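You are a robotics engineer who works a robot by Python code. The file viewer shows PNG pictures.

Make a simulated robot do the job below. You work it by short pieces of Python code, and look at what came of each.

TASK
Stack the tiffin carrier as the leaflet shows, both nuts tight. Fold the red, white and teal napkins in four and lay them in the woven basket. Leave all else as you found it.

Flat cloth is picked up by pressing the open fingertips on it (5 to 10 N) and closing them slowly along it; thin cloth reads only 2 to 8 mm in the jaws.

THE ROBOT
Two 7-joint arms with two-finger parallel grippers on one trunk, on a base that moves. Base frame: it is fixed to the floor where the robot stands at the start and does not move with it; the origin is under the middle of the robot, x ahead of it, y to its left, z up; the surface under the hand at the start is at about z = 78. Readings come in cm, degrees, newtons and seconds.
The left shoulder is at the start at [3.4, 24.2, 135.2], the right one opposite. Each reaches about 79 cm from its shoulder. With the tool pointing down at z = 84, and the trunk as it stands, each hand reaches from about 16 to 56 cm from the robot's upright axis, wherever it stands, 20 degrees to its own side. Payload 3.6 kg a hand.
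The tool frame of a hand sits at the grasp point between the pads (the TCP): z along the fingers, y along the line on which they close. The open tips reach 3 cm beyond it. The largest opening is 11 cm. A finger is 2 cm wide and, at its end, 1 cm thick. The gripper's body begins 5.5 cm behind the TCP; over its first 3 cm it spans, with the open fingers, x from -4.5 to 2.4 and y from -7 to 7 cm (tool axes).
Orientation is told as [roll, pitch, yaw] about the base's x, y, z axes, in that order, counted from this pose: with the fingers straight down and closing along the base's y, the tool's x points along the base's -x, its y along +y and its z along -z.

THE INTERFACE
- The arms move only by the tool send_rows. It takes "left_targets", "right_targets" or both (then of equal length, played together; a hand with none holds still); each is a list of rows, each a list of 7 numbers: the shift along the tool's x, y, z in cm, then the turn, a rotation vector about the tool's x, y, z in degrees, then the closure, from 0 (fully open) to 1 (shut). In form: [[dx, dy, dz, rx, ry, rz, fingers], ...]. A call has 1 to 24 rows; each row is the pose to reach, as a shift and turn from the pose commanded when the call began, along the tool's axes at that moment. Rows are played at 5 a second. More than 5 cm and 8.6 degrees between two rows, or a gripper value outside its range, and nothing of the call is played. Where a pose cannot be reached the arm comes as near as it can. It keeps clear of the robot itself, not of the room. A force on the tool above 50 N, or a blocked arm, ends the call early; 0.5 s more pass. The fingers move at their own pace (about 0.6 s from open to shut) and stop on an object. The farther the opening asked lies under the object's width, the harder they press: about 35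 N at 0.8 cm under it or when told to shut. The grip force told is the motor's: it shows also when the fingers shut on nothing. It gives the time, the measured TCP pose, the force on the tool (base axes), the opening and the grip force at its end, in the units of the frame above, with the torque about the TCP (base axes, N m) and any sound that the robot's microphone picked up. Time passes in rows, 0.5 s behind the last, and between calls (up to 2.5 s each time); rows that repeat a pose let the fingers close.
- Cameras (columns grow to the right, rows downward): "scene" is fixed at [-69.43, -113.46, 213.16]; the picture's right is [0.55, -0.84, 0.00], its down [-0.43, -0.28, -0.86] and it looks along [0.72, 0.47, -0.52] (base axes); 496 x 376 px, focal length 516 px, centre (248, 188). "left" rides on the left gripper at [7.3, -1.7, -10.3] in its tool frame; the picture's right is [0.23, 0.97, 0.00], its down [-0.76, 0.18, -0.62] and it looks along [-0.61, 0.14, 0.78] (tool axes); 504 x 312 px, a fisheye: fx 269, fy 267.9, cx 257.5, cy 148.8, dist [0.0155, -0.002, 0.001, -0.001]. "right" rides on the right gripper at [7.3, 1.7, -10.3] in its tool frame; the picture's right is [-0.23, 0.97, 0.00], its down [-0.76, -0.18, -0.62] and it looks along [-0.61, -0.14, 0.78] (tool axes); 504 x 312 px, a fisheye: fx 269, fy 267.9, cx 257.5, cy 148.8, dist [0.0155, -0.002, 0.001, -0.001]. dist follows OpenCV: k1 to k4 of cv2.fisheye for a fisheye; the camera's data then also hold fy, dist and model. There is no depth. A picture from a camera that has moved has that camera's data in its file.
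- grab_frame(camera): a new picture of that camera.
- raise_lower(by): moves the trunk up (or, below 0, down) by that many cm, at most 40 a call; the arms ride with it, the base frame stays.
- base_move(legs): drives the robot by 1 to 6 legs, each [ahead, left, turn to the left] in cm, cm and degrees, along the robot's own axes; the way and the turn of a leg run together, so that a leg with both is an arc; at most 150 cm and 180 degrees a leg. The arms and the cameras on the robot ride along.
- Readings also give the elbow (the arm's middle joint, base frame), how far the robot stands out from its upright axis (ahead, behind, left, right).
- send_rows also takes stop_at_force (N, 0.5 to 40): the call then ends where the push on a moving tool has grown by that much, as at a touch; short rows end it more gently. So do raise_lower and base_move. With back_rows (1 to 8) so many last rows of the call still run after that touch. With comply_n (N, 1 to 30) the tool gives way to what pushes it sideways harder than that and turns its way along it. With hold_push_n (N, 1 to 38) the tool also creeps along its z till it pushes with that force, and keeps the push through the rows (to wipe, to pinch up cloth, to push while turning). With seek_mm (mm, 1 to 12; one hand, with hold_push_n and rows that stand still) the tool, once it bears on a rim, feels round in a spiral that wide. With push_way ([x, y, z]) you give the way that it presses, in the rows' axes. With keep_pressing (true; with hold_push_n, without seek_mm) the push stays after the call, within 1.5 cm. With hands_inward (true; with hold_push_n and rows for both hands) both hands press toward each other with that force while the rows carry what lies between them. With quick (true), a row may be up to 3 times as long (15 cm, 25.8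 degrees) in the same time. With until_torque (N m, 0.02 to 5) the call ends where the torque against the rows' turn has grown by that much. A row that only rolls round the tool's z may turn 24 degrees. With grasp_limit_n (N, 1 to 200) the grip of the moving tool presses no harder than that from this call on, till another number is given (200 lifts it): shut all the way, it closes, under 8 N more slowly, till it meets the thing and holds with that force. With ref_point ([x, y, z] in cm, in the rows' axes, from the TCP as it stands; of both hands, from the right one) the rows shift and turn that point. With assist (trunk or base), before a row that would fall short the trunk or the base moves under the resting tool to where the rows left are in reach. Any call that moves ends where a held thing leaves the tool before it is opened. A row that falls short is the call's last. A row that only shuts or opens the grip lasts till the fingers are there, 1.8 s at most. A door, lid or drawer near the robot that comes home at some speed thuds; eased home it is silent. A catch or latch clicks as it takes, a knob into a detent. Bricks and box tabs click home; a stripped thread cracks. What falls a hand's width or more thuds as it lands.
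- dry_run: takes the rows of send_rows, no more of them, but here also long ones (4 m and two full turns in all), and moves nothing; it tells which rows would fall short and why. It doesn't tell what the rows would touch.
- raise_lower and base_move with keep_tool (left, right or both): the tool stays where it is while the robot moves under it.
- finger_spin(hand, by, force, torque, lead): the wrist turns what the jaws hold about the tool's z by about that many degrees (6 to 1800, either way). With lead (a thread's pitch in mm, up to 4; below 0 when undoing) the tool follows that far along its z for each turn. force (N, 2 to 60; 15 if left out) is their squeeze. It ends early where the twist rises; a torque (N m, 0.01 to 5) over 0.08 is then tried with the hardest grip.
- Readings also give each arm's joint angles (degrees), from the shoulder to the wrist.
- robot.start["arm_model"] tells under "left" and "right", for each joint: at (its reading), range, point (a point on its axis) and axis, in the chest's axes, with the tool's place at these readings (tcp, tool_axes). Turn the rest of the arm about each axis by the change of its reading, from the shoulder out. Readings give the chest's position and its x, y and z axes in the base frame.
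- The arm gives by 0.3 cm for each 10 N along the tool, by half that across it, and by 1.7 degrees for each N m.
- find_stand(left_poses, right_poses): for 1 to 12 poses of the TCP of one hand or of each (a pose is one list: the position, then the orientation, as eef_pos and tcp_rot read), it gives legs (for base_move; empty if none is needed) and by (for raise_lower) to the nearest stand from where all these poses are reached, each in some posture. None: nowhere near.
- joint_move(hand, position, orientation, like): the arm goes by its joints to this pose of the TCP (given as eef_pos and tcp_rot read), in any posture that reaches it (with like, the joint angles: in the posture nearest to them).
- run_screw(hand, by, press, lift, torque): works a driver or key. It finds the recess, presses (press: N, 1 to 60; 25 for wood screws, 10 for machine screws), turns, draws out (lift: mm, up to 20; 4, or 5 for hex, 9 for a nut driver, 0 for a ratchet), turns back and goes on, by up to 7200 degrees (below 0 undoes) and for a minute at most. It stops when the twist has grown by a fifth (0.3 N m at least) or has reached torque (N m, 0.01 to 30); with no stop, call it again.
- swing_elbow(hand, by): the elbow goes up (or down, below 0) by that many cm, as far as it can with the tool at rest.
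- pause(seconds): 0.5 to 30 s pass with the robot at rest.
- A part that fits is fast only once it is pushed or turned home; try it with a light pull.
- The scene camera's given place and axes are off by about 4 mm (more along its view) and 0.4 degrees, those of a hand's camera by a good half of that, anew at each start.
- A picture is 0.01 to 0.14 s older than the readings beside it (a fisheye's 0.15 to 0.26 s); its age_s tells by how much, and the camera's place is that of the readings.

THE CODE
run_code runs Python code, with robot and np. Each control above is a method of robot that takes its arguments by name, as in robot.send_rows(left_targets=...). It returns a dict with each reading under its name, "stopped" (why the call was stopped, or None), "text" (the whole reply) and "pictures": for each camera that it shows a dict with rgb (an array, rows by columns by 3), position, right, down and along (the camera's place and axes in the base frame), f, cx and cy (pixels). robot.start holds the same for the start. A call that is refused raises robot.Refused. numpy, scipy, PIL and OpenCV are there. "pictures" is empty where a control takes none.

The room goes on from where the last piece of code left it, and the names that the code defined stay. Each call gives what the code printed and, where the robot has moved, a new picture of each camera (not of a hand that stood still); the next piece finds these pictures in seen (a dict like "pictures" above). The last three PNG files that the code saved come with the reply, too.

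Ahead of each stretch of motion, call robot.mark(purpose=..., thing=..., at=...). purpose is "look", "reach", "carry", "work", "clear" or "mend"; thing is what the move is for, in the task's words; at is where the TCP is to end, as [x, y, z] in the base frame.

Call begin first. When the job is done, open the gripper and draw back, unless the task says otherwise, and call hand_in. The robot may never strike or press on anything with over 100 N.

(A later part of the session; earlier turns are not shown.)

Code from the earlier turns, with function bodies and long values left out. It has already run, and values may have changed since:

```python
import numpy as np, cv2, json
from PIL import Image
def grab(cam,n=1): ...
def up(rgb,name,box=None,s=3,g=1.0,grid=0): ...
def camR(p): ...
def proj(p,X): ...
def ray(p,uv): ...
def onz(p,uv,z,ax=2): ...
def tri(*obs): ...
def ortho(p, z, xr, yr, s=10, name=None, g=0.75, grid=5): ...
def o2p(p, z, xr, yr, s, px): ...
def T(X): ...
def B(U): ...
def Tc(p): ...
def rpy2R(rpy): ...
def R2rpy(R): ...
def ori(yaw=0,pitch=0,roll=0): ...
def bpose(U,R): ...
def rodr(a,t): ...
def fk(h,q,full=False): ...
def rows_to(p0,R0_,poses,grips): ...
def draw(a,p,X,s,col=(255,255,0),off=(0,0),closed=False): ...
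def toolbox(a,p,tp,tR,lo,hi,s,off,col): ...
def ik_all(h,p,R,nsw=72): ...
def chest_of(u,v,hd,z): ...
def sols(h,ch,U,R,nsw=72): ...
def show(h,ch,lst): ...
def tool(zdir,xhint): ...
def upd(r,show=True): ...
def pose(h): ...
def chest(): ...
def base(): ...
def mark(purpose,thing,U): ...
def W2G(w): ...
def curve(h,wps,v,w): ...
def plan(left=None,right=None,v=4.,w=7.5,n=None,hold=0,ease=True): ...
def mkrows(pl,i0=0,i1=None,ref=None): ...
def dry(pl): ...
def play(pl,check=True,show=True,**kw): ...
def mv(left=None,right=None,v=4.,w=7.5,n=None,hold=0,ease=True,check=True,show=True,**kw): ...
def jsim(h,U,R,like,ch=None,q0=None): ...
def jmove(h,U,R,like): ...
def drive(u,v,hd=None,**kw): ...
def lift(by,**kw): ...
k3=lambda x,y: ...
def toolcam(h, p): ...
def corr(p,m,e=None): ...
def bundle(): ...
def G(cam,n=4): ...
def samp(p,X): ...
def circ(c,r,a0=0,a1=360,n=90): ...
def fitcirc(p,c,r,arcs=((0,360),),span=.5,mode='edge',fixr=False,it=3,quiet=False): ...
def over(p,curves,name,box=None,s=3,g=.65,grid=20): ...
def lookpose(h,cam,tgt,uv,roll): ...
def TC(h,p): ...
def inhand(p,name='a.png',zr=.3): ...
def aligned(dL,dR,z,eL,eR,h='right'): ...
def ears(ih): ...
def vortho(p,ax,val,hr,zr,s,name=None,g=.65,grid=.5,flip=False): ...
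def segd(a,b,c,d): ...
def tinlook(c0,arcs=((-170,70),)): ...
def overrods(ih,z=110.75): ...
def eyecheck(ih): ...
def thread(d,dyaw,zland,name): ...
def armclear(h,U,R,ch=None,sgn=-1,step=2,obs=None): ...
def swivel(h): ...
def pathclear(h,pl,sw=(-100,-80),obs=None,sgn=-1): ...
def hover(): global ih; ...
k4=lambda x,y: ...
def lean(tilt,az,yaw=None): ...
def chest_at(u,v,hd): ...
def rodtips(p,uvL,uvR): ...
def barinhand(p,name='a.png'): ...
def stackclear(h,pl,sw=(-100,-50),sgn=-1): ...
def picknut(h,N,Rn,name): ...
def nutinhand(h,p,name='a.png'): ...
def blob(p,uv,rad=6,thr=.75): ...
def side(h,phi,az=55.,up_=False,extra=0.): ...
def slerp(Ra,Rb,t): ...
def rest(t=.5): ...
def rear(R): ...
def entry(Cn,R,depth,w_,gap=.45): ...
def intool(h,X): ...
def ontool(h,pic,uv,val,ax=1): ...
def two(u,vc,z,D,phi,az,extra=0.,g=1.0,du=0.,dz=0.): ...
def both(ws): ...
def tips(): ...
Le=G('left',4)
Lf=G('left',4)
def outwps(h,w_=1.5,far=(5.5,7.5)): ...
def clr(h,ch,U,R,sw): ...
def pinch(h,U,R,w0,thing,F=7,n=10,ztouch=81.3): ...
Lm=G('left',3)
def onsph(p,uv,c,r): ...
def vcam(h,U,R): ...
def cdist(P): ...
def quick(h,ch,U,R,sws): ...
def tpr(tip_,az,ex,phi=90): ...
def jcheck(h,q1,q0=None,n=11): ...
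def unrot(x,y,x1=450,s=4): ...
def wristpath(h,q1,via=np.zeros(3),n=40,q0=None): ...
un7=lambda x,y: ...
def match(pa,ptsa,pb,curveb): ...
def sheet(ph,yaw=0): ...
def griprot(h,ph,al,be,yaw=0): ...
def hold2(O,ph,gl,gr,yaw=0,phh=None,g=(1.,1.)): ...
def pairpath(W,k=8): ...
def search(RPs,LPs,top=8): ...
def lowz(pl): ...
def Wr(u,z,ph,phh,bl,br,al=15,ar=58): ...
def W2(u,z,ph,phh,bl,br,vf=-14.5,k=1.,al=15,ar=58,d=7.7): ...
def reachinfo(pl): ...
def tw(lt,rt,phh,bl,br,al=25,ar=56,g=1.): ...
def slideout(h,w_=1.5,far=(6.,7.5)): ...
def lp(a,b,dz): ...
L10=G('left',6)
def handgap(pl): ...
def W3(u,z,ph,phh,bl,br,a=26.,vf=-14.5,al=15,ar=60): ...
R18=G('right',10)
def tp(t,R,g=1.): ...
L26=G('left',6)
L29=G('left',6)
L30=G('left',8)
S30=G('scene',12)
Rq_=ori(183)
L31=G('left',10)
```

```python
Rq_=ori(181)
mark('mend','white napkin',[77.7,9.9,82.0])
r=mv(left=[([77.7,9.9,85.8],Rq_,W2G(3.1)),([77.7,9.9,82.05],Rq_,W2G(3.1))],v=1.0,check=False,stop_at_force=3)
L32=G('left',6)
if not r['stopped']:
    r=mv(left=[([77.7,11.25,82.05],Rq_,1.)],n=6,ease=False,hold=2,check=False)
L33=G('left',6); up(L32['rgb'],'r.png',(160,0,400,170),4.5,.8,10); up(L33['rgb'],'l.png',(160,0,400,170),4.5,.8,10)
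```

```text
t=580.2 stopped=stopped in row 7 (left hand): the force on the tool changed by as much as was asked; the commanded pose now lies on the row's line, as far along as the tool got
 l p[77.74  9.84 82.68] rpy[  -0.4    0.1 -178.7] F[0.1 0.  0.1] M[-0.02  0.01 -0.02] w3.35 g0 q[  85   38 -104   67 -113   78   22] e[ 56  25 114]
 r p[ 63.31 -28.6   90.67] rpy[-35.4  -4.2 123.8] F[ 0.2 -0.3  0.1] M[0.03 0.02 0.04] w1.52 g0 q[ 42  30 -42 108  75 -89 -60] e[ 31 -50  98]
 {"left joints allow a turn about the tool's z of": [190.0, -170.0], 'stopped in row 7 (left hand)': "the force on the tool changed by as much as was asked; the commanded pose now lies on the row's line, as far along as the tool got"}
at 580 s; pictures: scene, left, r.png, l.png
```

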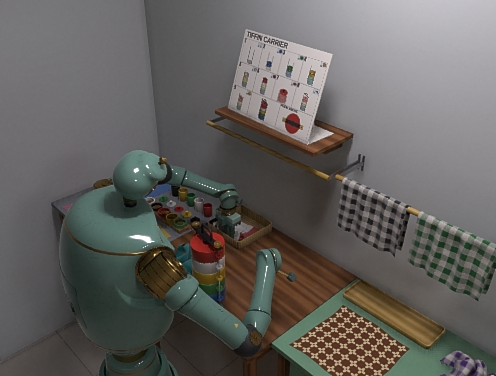

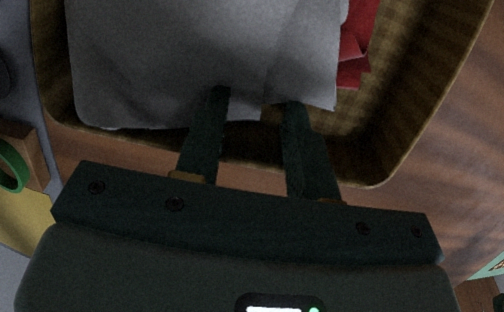

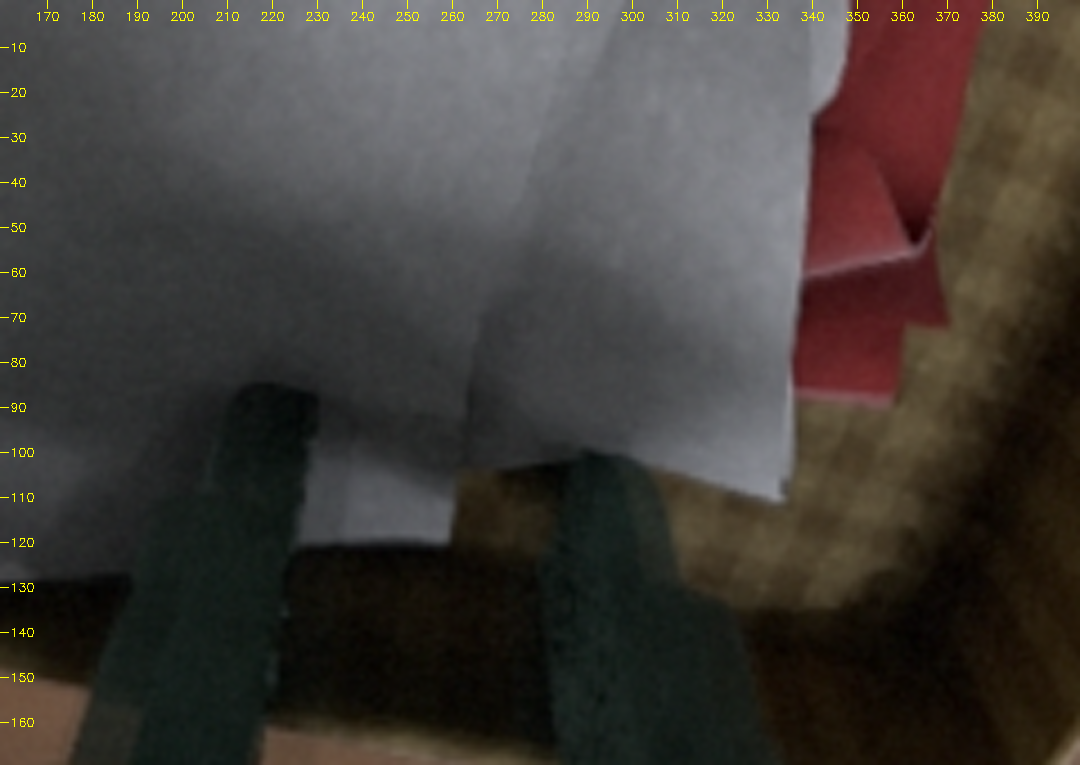

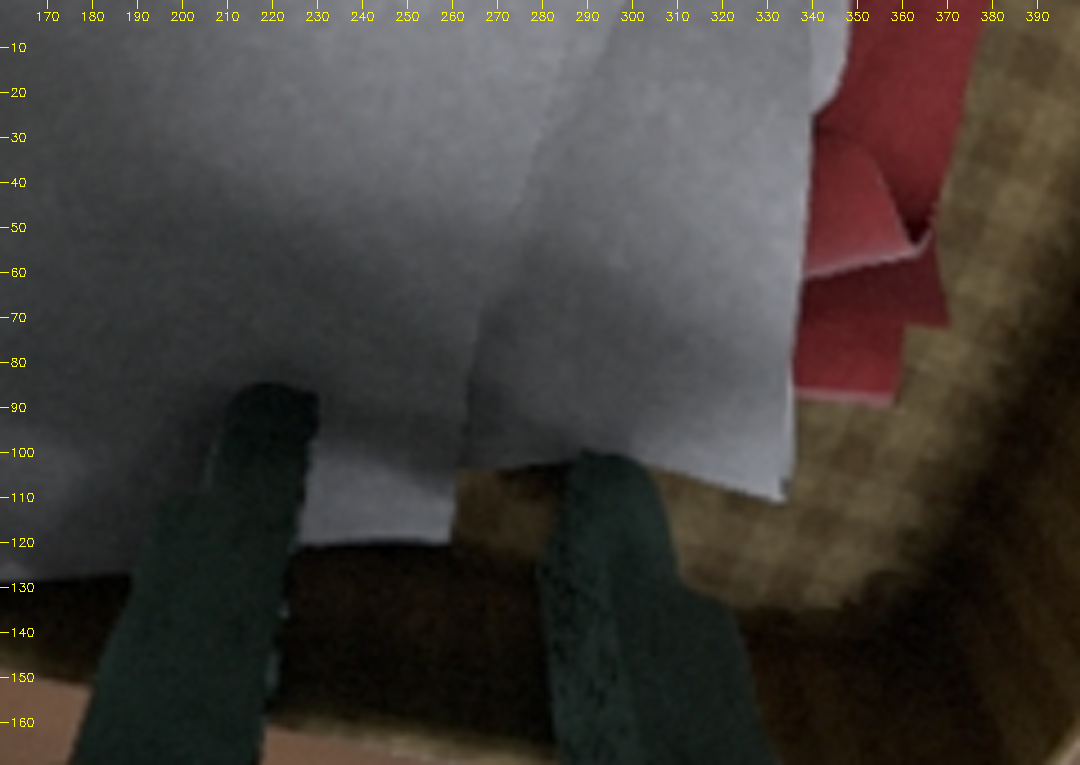

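```python
for z in(78.6,79,79.5,80,80.5): print(z,'corner',onz(L33,(259.5,120),z).round(2),'bottom edge',onz(L33,(262,104),z).round(2),'by right finger',onz(L33,(286,102),z).round(2),'bottom end',onz(L33,(334,111),z).round(2))
S33=G('scene',16); up(S33['rgb'],'s.png',(208,205,262,245),20,.8,5); R33=G('right',12); up(R33['rgb'],'r.png',(150,130,205,200),14,.8,5)
p,R=pose('left'); print([ (p+R@q).round(2) for q in([1,1.67,3],[1,-1.67,3],[-1,1.67,3])],[proj(L33,p+R@q).round() for q in([1,1.67,3],[1,-1.67,3],[-1,1.67,3],[-1,-1.67,3])])
```

```text
78.6 corner [76.38  9.26 78.6 ] bottom edge [77.53  9.41 78.6 ] by right finger [78.04  8.05 78.6 ] bottom end [78.26  4.92 78.6 ]
79 corner [76.62  9.33 79.  ] bottom edge [77.74  9.47 79.  ] by right finger [78.23  8.15 79.  ] bottom end [78.45  5.1  79.  ]
79.5 corner [76.93  9.41 79.5 ] bottom edge [78.    9.55 79.5 ] by right finger [78.48  8.27 79.5 ] bottom end [78.69  5.34 79.5 ]
80 corner [77.23  9.49 80.  ] bottom edge [78.27  9.62 80.  ] by right finger [78.73  8.39 80.  ] bottom end [78.93  5.57 80.  ]
80.5 corner [77.53  9.57 80.5 ] bottom edge [78.53  9.7  80.5 ] by right finger [78.97  8.52 80.5 ] bottom end [79.17  5.8  80.5 ]
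[array([78.78,  8.22, 79.67]), array([78.7 , 11.56, 79.69]), array([76.78,  8.17, 79.67])] [array([289.,  99.]), array([229.,  87.]), array([279., 128.]), array([223., 117.])]
at 580 s; pictures: s.png, r.png
```

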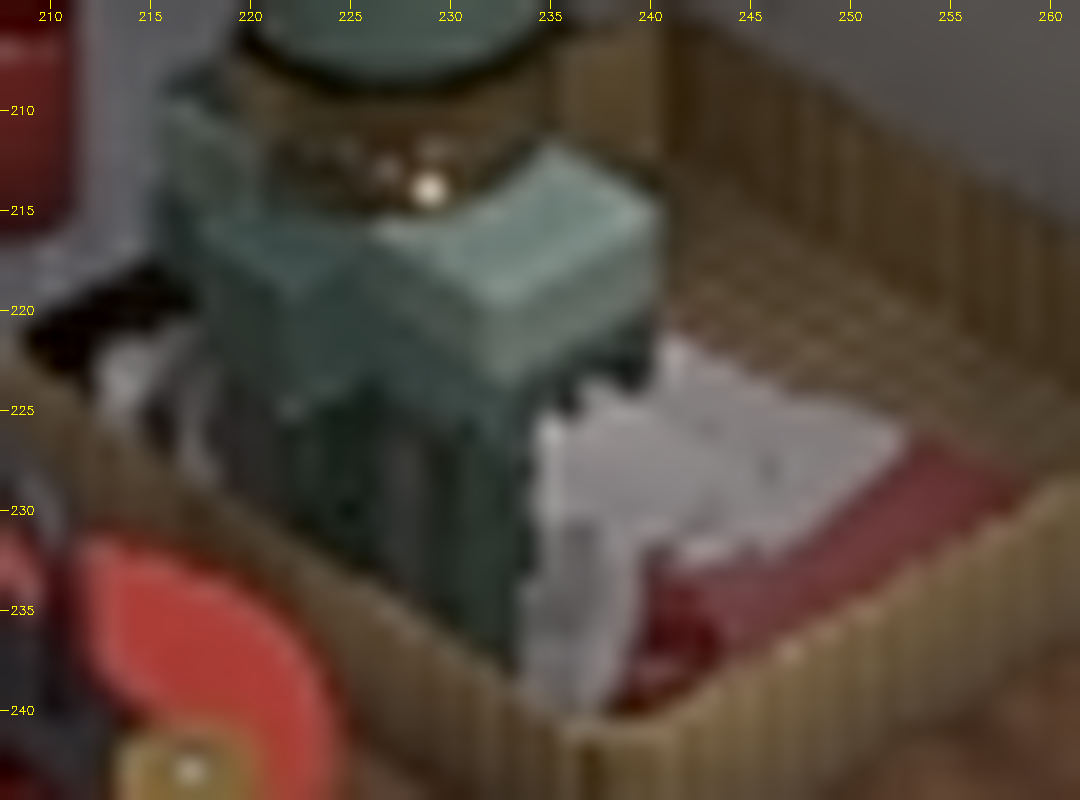

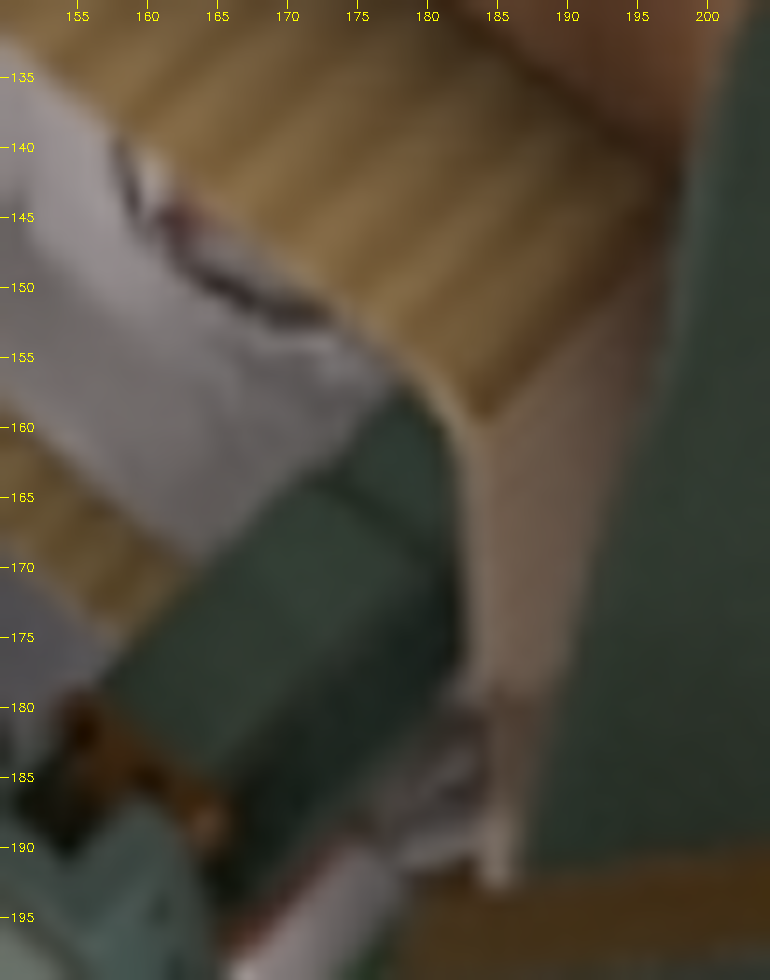

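```python
p,R=pose('left')
mark('mend','white napkin',p+[0,1.4,0])
r=mv(left=[(p+[.1,1.4,-.15],Rq_,1.)],n=7,ease=False,hold=2,check=False)
L34=G('left',8); up(np.asarray(L34['rgb'])*1.3,'l.png',(160,0,400,170),4.5,.8,10)
```

```text
t=582.3 stopped=None
 l p[77.83 11.25 82.64] rpy[   0.3   -0.1 -179.2] F[-0.4 -0.4  2.8] M[ 0.02  0.09 -0.02] w0.16 g35 q[  85   40 -104   67 -112   77   20] e[ 56  26 113]
 r p[ 63.29 -28.6   90.68] rpy[-35.4  -4.2 123.8] F[ 0.3 -0.4  0.1] M[0.05 0.04 0.06] w1.52 g0 q[ 42  30 -42 108  75 -89 -60] e[ 31 -50  98]
 {"left joints allow a turn about the tool's z of": [190.0, -160.0]}
at 582 s; pictures: scene, left, l.png
```

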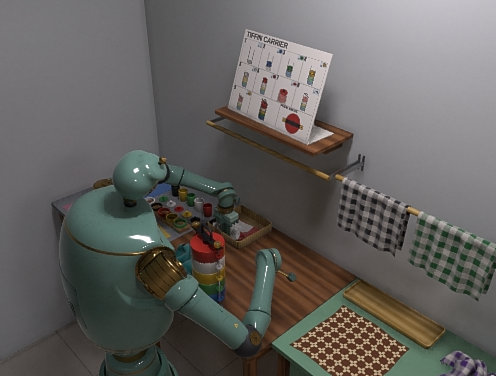

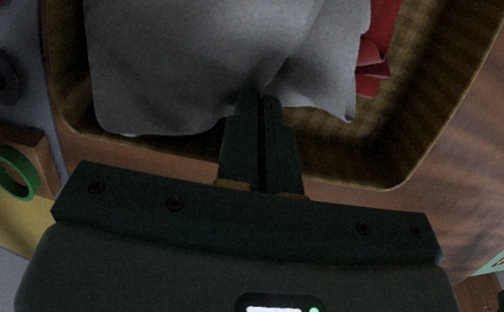

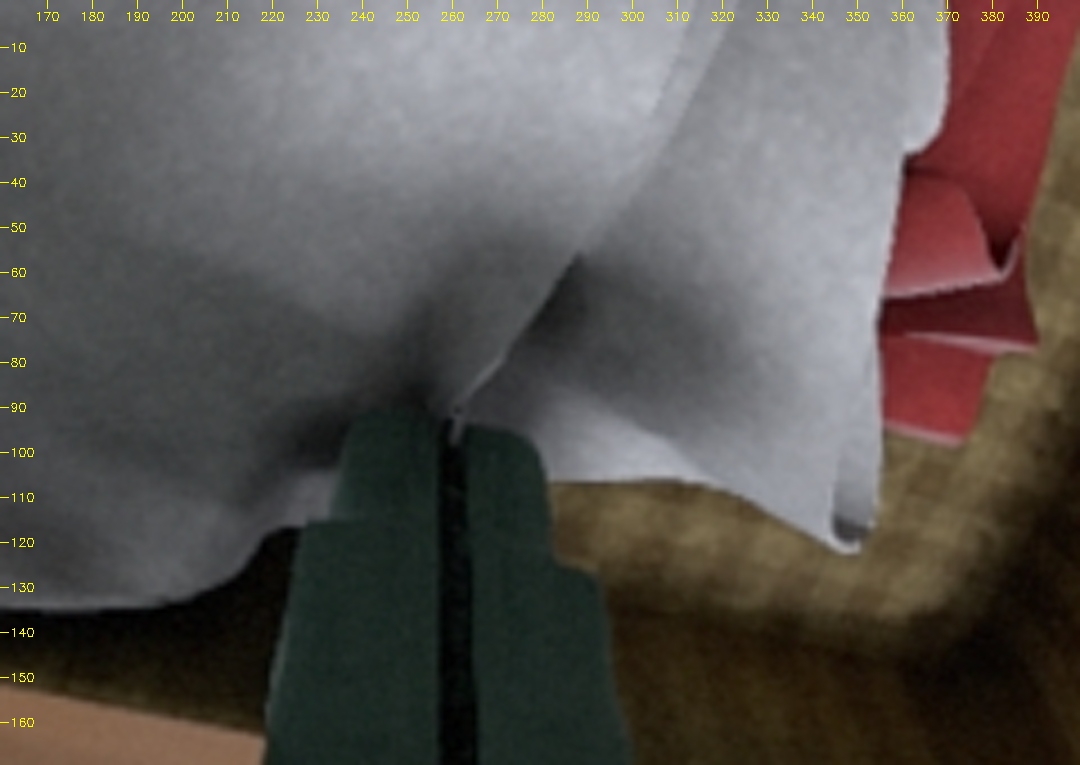

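```python
mark('mend','white napkin',[80.2,7.0,84.5])
r=mv(left=[([78.2,10.9,84.2],Rq_,1.),([78.9,9.6,84.9],ori(185),1.)],v=.7,check=False)
L35=G('left',8); S35=G('scene',10); R35=G('right',10); up(np.asarray(L35['rgb'])*1.3,'l.png',(130,0,400,170),4.5,.8,10); up(S35['rgb'],'s.png',(208,205,262,245),20,.8,5); up(R35['rgb'],'r.png',(140,125,205,200),12,.8,5)
```

```text
t=583.9 stopped=None
 l p[78.94  9.61 84.77] rpy[   0.     0.1 -175. ] F[ 0.4 -0.3 -0.2] M[ 0.04  0.06 -0.02] w0.16 g35 q[  87   38 -104   65 -112   81   23] e[ 57  25 114]
 r p[ 63.32 -28.59  90.67] rpy[-35.4  -4.2 123.8] F[ 0.3 -0.3  0.3] M[0.04 0.06 0.05] w1.52 g0 q[ 42  30 -42 108  75 -89 -60] e[ 31 -50  98]
 {"left joints allow a turn about the tool's z of": [190.0, -170.0]}
at 588 s; pictures: scene, left, l.png, s.png, r.png
```

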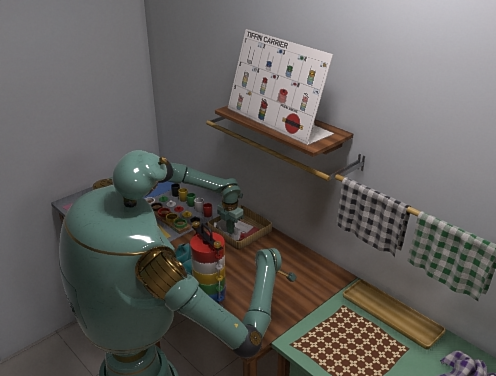

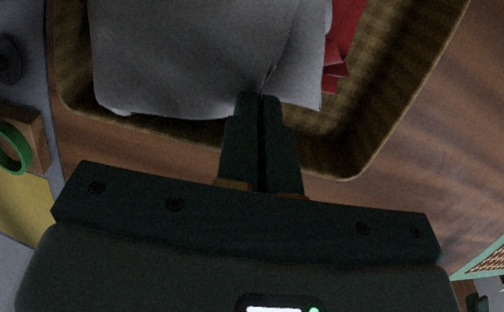

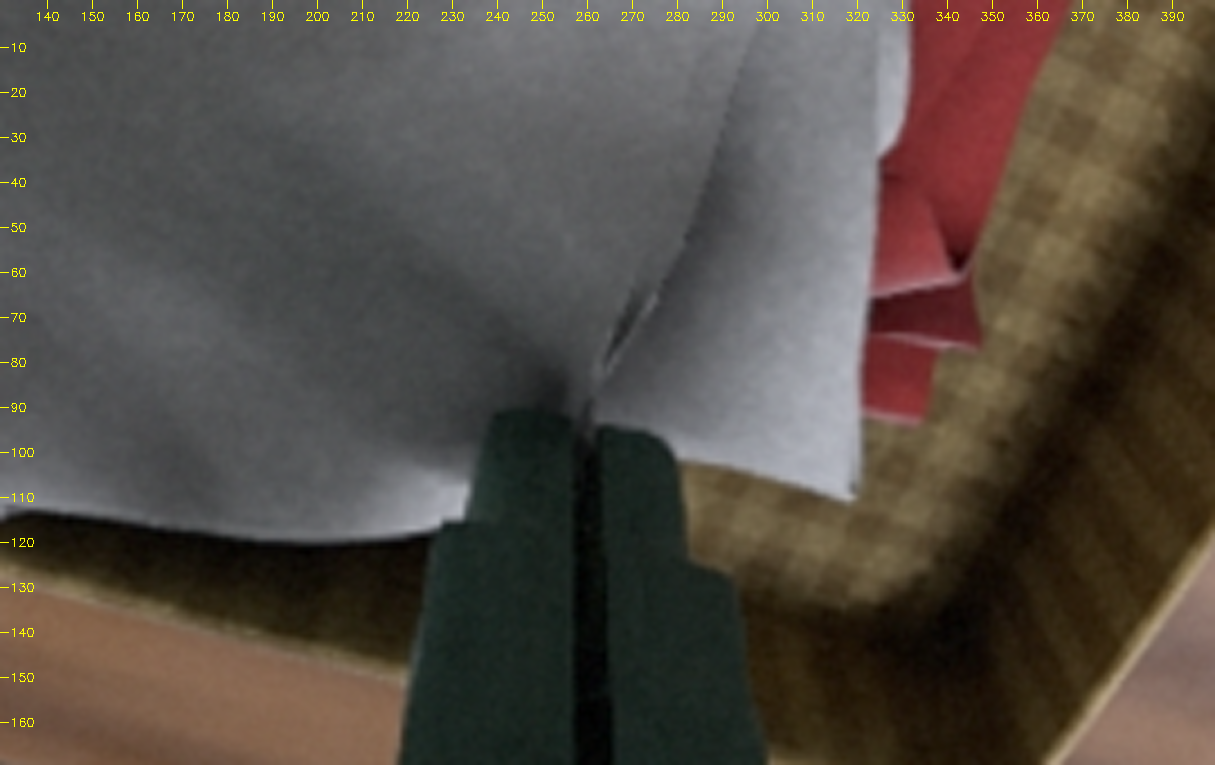

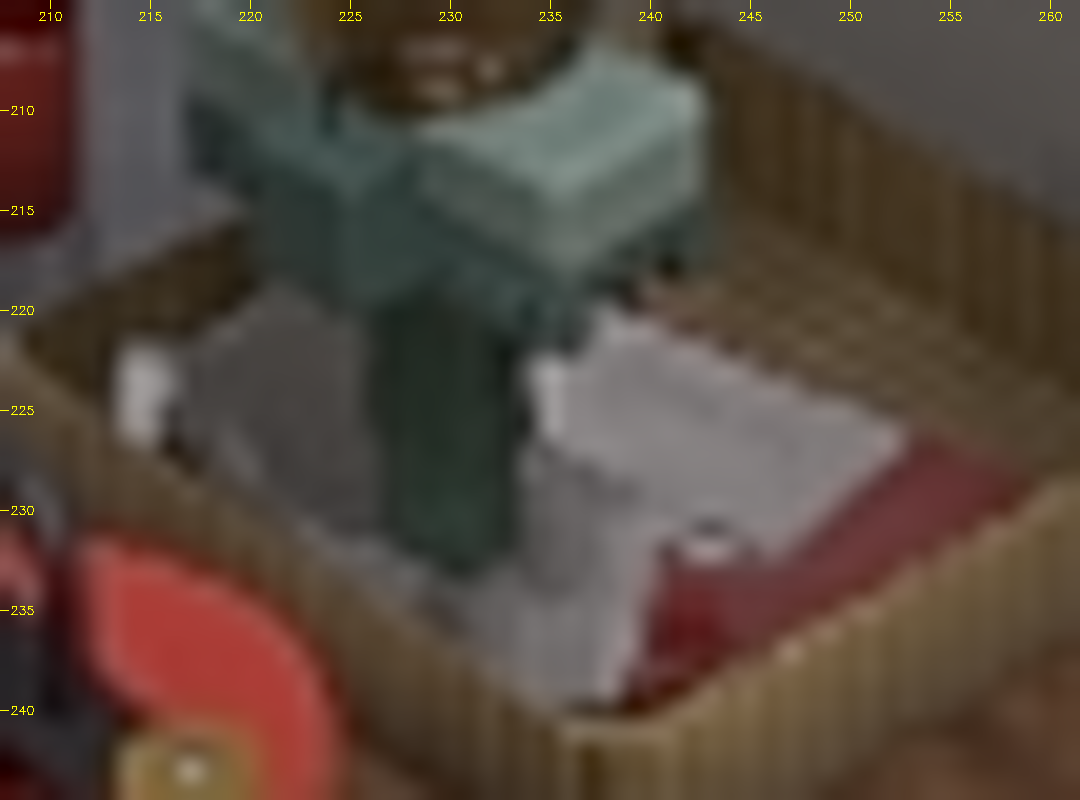

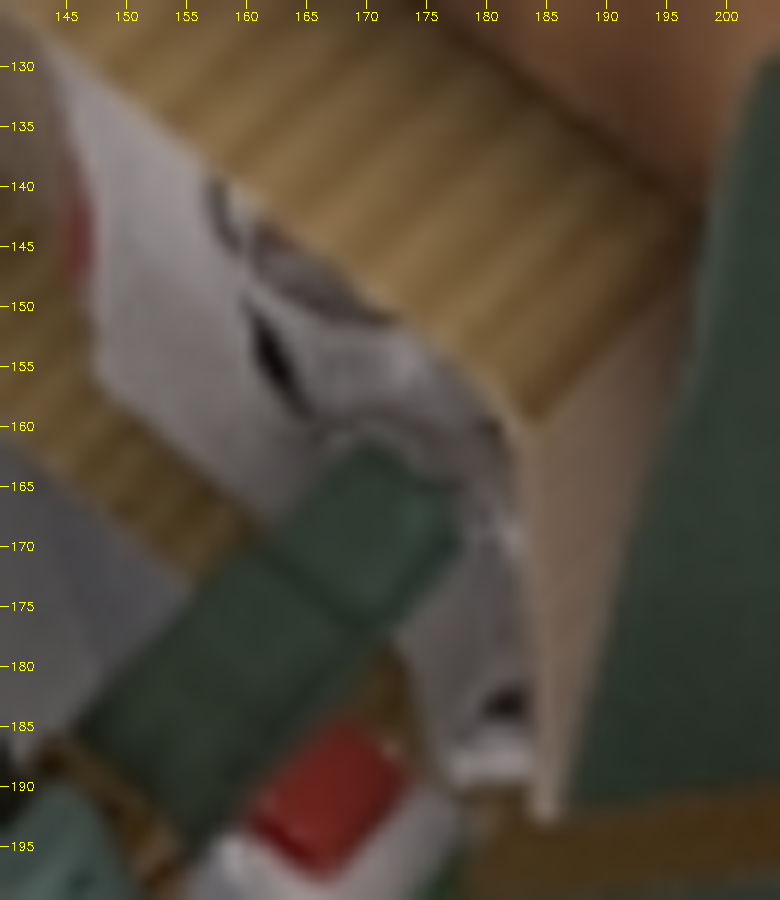

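```python
print('bottom end',onz(L35,(320,110),80.4).round(1),'hem',[onz(L35,p,z).round(1) for p,z in[((282,52),81.8),((297,2),81.5)]])
r=mv(left=[([79.7,8.0,84.9],ori(190),1.),([80.3,6.3,84.5],ori(194),1.)],v=.7,check=False)
L36=G('left',8); S36=G('scene',10); R36=G('right',10); up(np.asarray(L36['rgb'])*1.3,'l.png',(110,0,380,170),4.5,.8,10); up(S36['rgb'],'s.png',(208,205,262,245),20,.8,5); up(R36['rgb'],'r.png',(140,125,205,200),12,.8,5)
```

```text
bottom end [79.3  5.5 80.4] hem [array([82.5,  9.4, 81.8]), array([85.1,  9.5, 81.5])]
t=592.5 stopped=None
 l p[80.24  6.38 84.5 ] rpy[   0.2    0.1 -166.2] F[0.  0.  0.5] M[ 0.01  0.01 -0.02] w0.15 g35 q[  86   31 -102   58 -112   82   31] e[ 58  22 114]
 r p[ 63.33 -28.59  90.67] rpy[-35.4  -4.2 123.8] F[ 0.3 -0.2  0.1] M[0.02 0.04 0.04] w1.52 g0 q[ 42  30 -42 108  75 -89 -60] e[ 31 -50  98]
 {"left joints allow a turn about the tool's z of": [200.0, -150.0]}
at 597 s; pictures: scene, left, l.png, s.png, r.png
```

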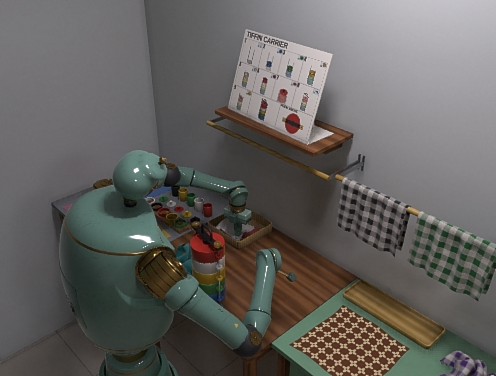

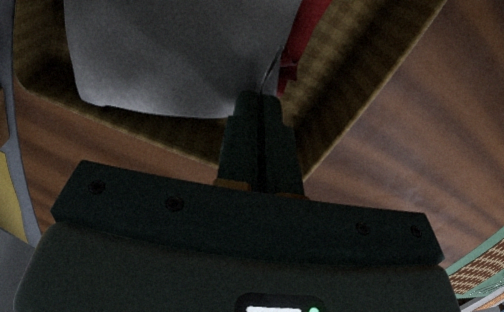

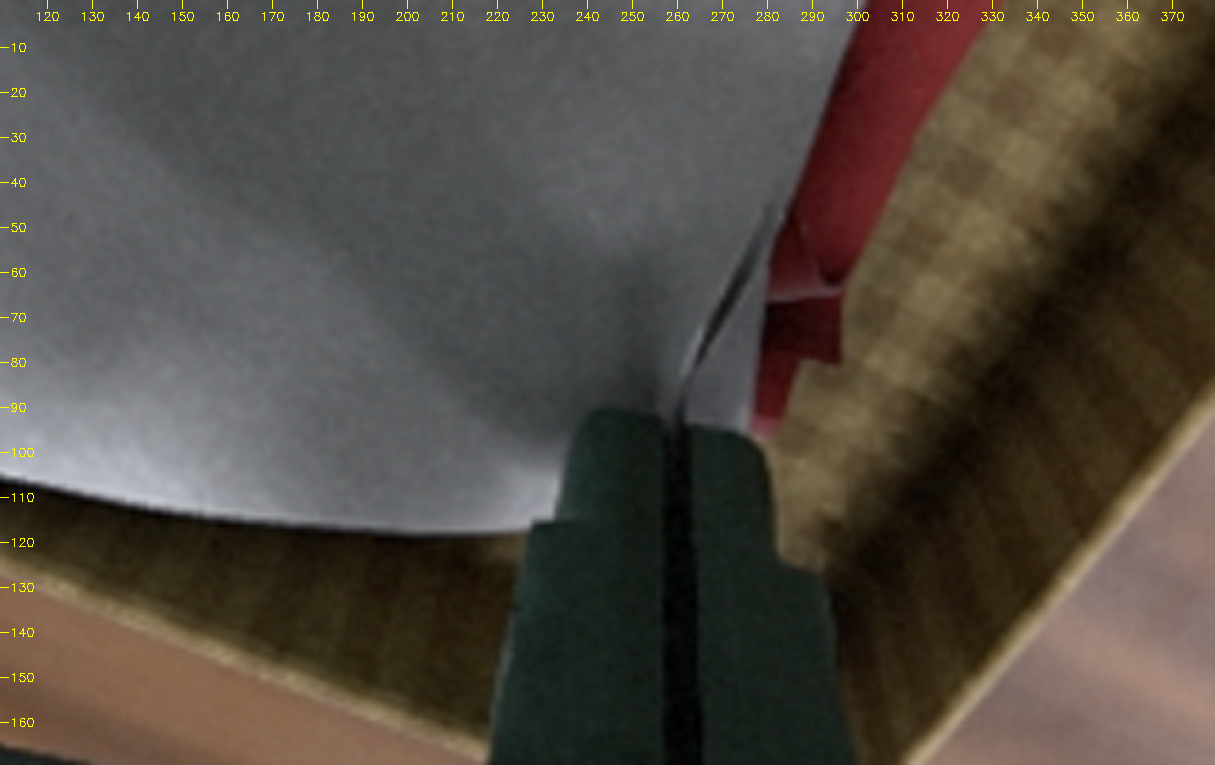

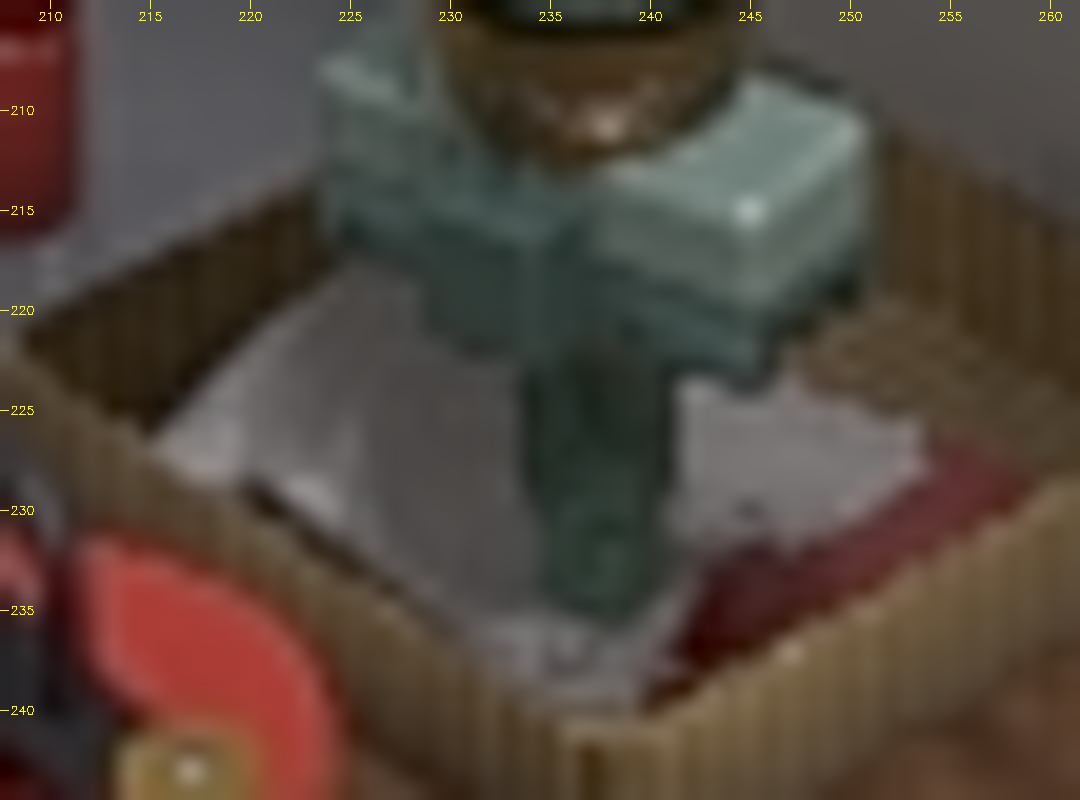

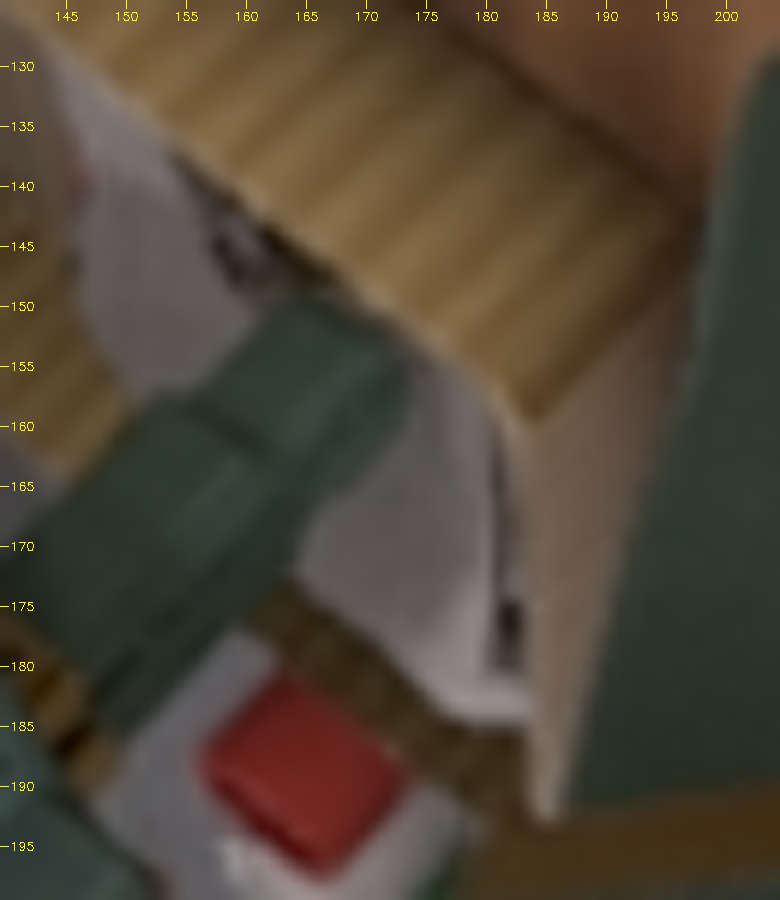

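```python
mark('clear','white napkin',[74,9,98])
p,R=pose('left')
r=mv(left=[(p+[0,-.3,.1],R,W2G(1.5))],n=2,hold=1,check=False,show=False)
r=mv(left=[(p+[0,-.5,3],R,W2G(1.8)),([79.5,7.5,94],lean(6,0,186),W2G(3.))],v=2.8,show=False)
L37=G('left',6)
S37=G('scene',12); up(L37['rgb'],'l.png',(100,0,400,170),4,.8,20); up(S37['rgb'],'s.png',(200,195,280,255),13,.8,5)
up(L26['rgb'],'r.png',(340,130,504,240),7,.7,10)
```

```text
at 599 s; pictures: scene, left, l.png, s.png, r.png
```

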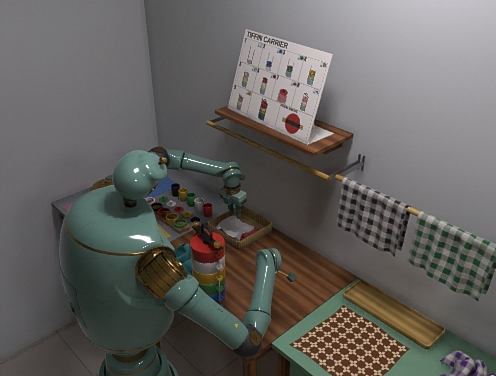

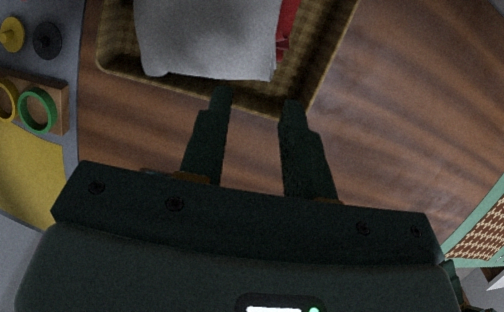

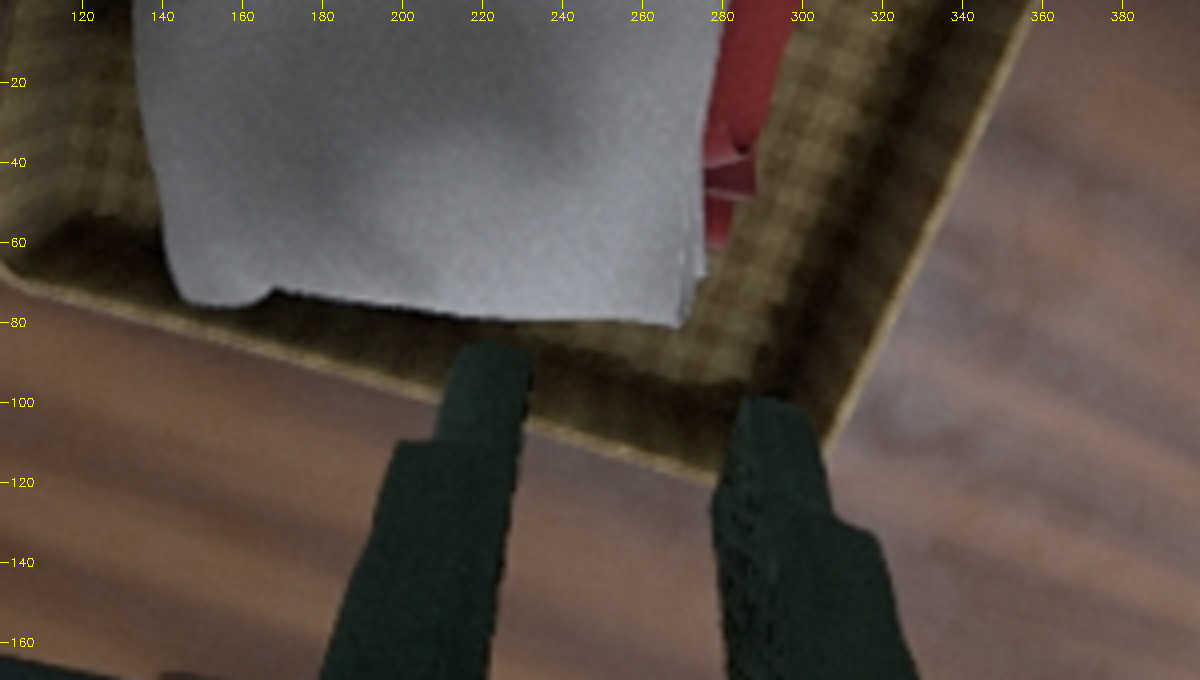

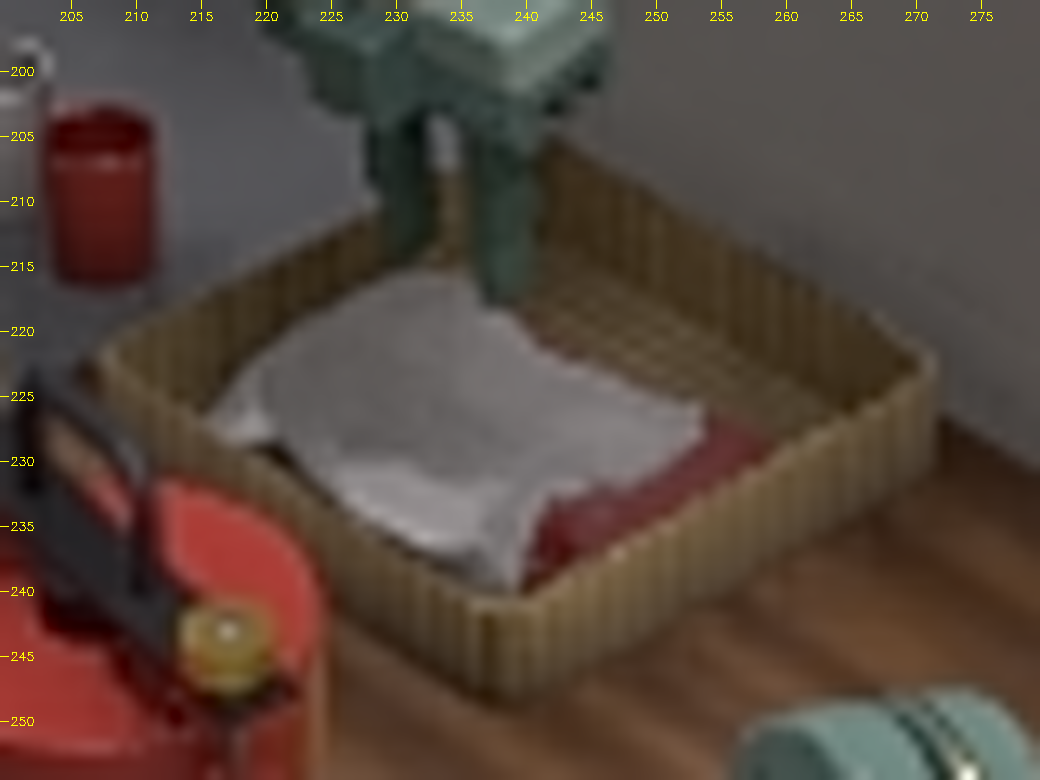

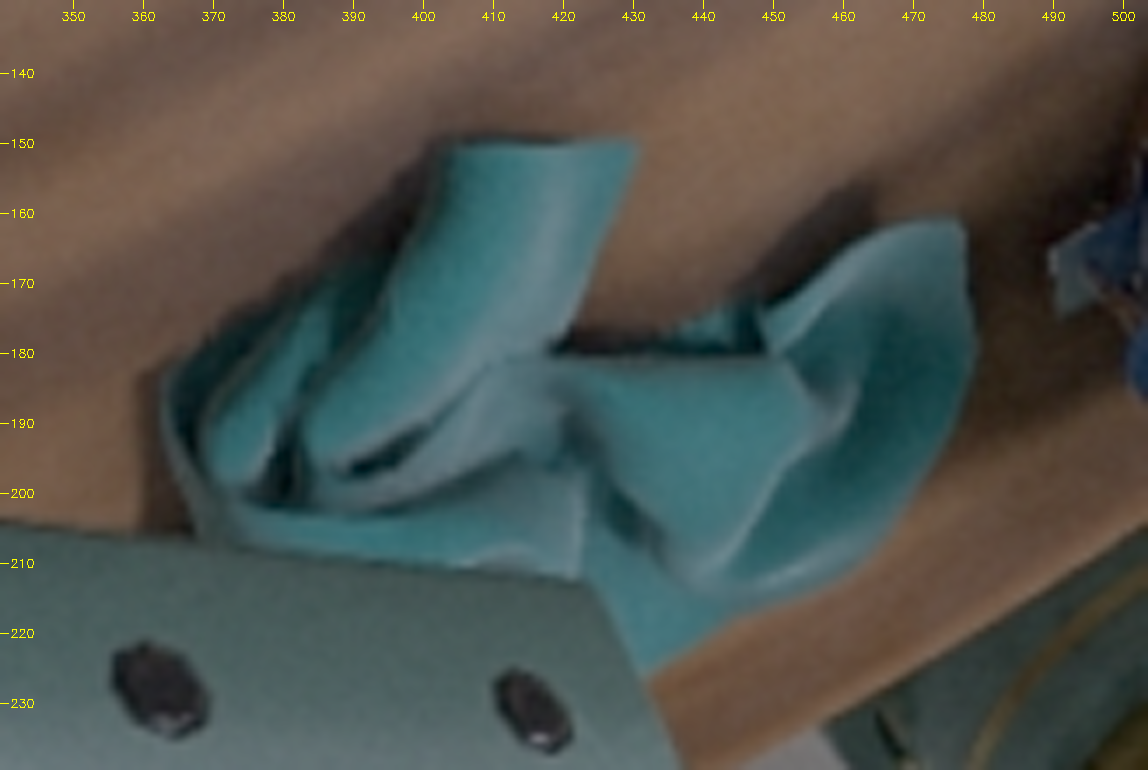

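```python
ims=[ortho(p,79,(40,68),(-6,24),20,None,.6,2) for p in(Le,Lf,Lm,L10,L26,R18)]
Image.fromarray(np.vstack([np.hstack(ims[:3]),np.hstack(ims[3:])])).save('s.png')
print([np.round(p['position']) for p in(Le,Lf,Lm,L10,L26,R18)])
```

```text
[array([ 70.,  28., 118.]), array([ 69.,   7., 113.]), array([ 78., -12., 110.]), array([69.,  8., 97.]), array([ 86.,   9., 112.]), array([ 73., -36., 107.])]
at 599 s; pictures: s.png
```

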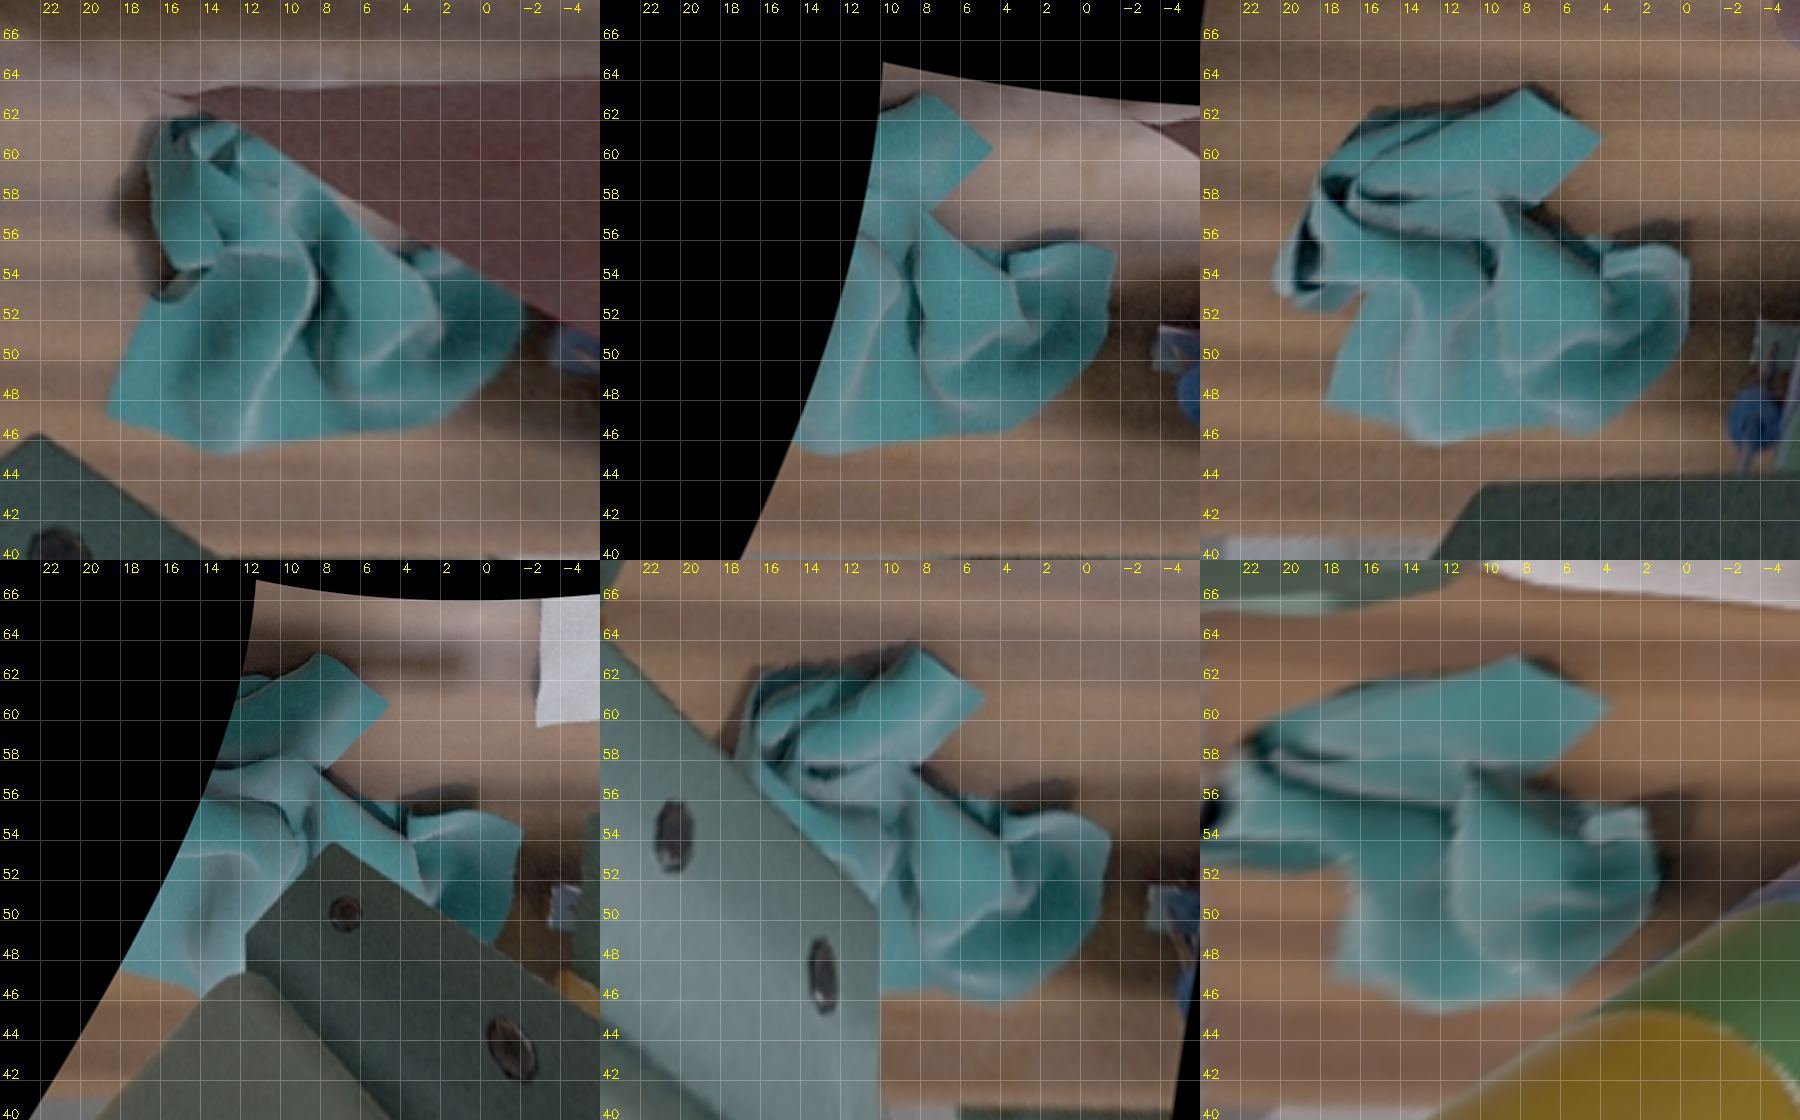

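```python
Rt=ori(180)
wl=[([66,8.5,98],lean(3,0,183),W2G(4)),([55,8,95.5],Rt,W2G(4.4))]
wl2=[([50.5,7,89],Rt,W2G(4.4)),([49.8,6.4,81.3],Rt,W2G(4.4))]
pl=plan(left=wl,v=4); pa=plan(left=wl+wl2,v=4); print(len(pl['left']),dry(pa)); stackclear('left',pa,(60,115),0); print(swivel('left'))
show('left',chest(),[('w%d'%i,w[0],w[1]) for i,w in enumerate(wl+wl2)]+[('up',[53,8,100],Rt),('up2',[60,7,112],ori(195))])
```

```text
8 every row is in reach
  arm/wrist/body: 20.6/23.0/22.5 20.6/20.7/19.9 19.5/18.5/17.0 17.8/16.2/14.2 15.6/13.8/11.5 13.0/11.2/8.2 10.8/9.0/5.8 8.7/6.9/4.4 6.7/4.9/3.7 6.2/4.4/3.5 5.9/4.1/3.3 5.8/4.0/3.3
99.99999999999999
w0        | n23 m 30 q[  66   53  -56  114  120 -129  -65] e[ 51  33 111] | n21 m 30 q[  94   58  -90  114 -129  104   40] e[ 52  34 119]
w1        | n21 m  9 q[  43   50  -39  135  131 -151  -39] e[ 47  34 104] | n19 m  9 q[  60   59  -60  135 -149  125   38] e[ 48  36 110]
w2        | n20 m  5 q[  22   42  -34  139  117 -157  -40] e[40 32 97] | n16 m  5 q[  56   59  -74  139 -155  113   52] e[ 48  36 108]
w3        | n26 m 14 q[   3   26  -23  130   86 -150  -69] e[31 27 91] | n20 m 14 q[  3  26 -23 130 142 150 -12] e[31 27 91]
up        | n21 m  4 q[  55   54  -44  140  143 -150  -31] e[ 49  34 108] | n21 m  4 q[  61   57  -51  140 -151  140   34] e[ 49  35 110]
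up2       | n22 m 19 q[ 144   52 -123  121  145  -98  -64] e[ 48  33 134] | n23 m 23 q[ 101   55  -72  121 -128  136   44] e[ 53  34 122]
at 599 s; pictures: scene
```

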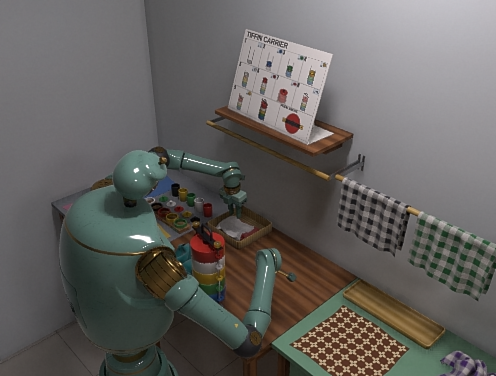

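```python
Rt=lean(8,180,180)
wl=[([68,8.3,96.5],lean(2,180,183),W2G(4)),([57.5,7.5,93.5],Rt,W2G(4.4))]
mark('reach','teal napkin',[50,6.4,81.3])
r=mv(left=wl,v=4)
L40=G('left',10); up(L40['rgb'],'l.png',(110,0,400,170),4.5,.75,10); ortho(L40,79,(42,62),(-4,22),40,'r.png',.75,1)
```

```text
t=601.1 stopped=None
 l p[57.5   7.57 93.5 ] rpy[  0.3  -8.  180. ] F[ 0.6 -0.2  0.3] M[ 0.02  0.09 -0.01] w4.45 g0 q[  99   58 -107  123 -118   93   49] e[ 52  34 120]
 r p[ 63.32 -28.59  90.67] rpy[-35.4  -4.2 123.8] F[ 0.3 -0.2 -0.1] M[0.06 0.02 0.04] w1.52 g0 q[ 42  30 -42 108  75 -89 -60] e[ 31 -50  98]
 {"left joints allow a turn about the tool's z of": [230.0, -130.0]}
at 601 s; pictures: scene, left, l.png, r.png
```

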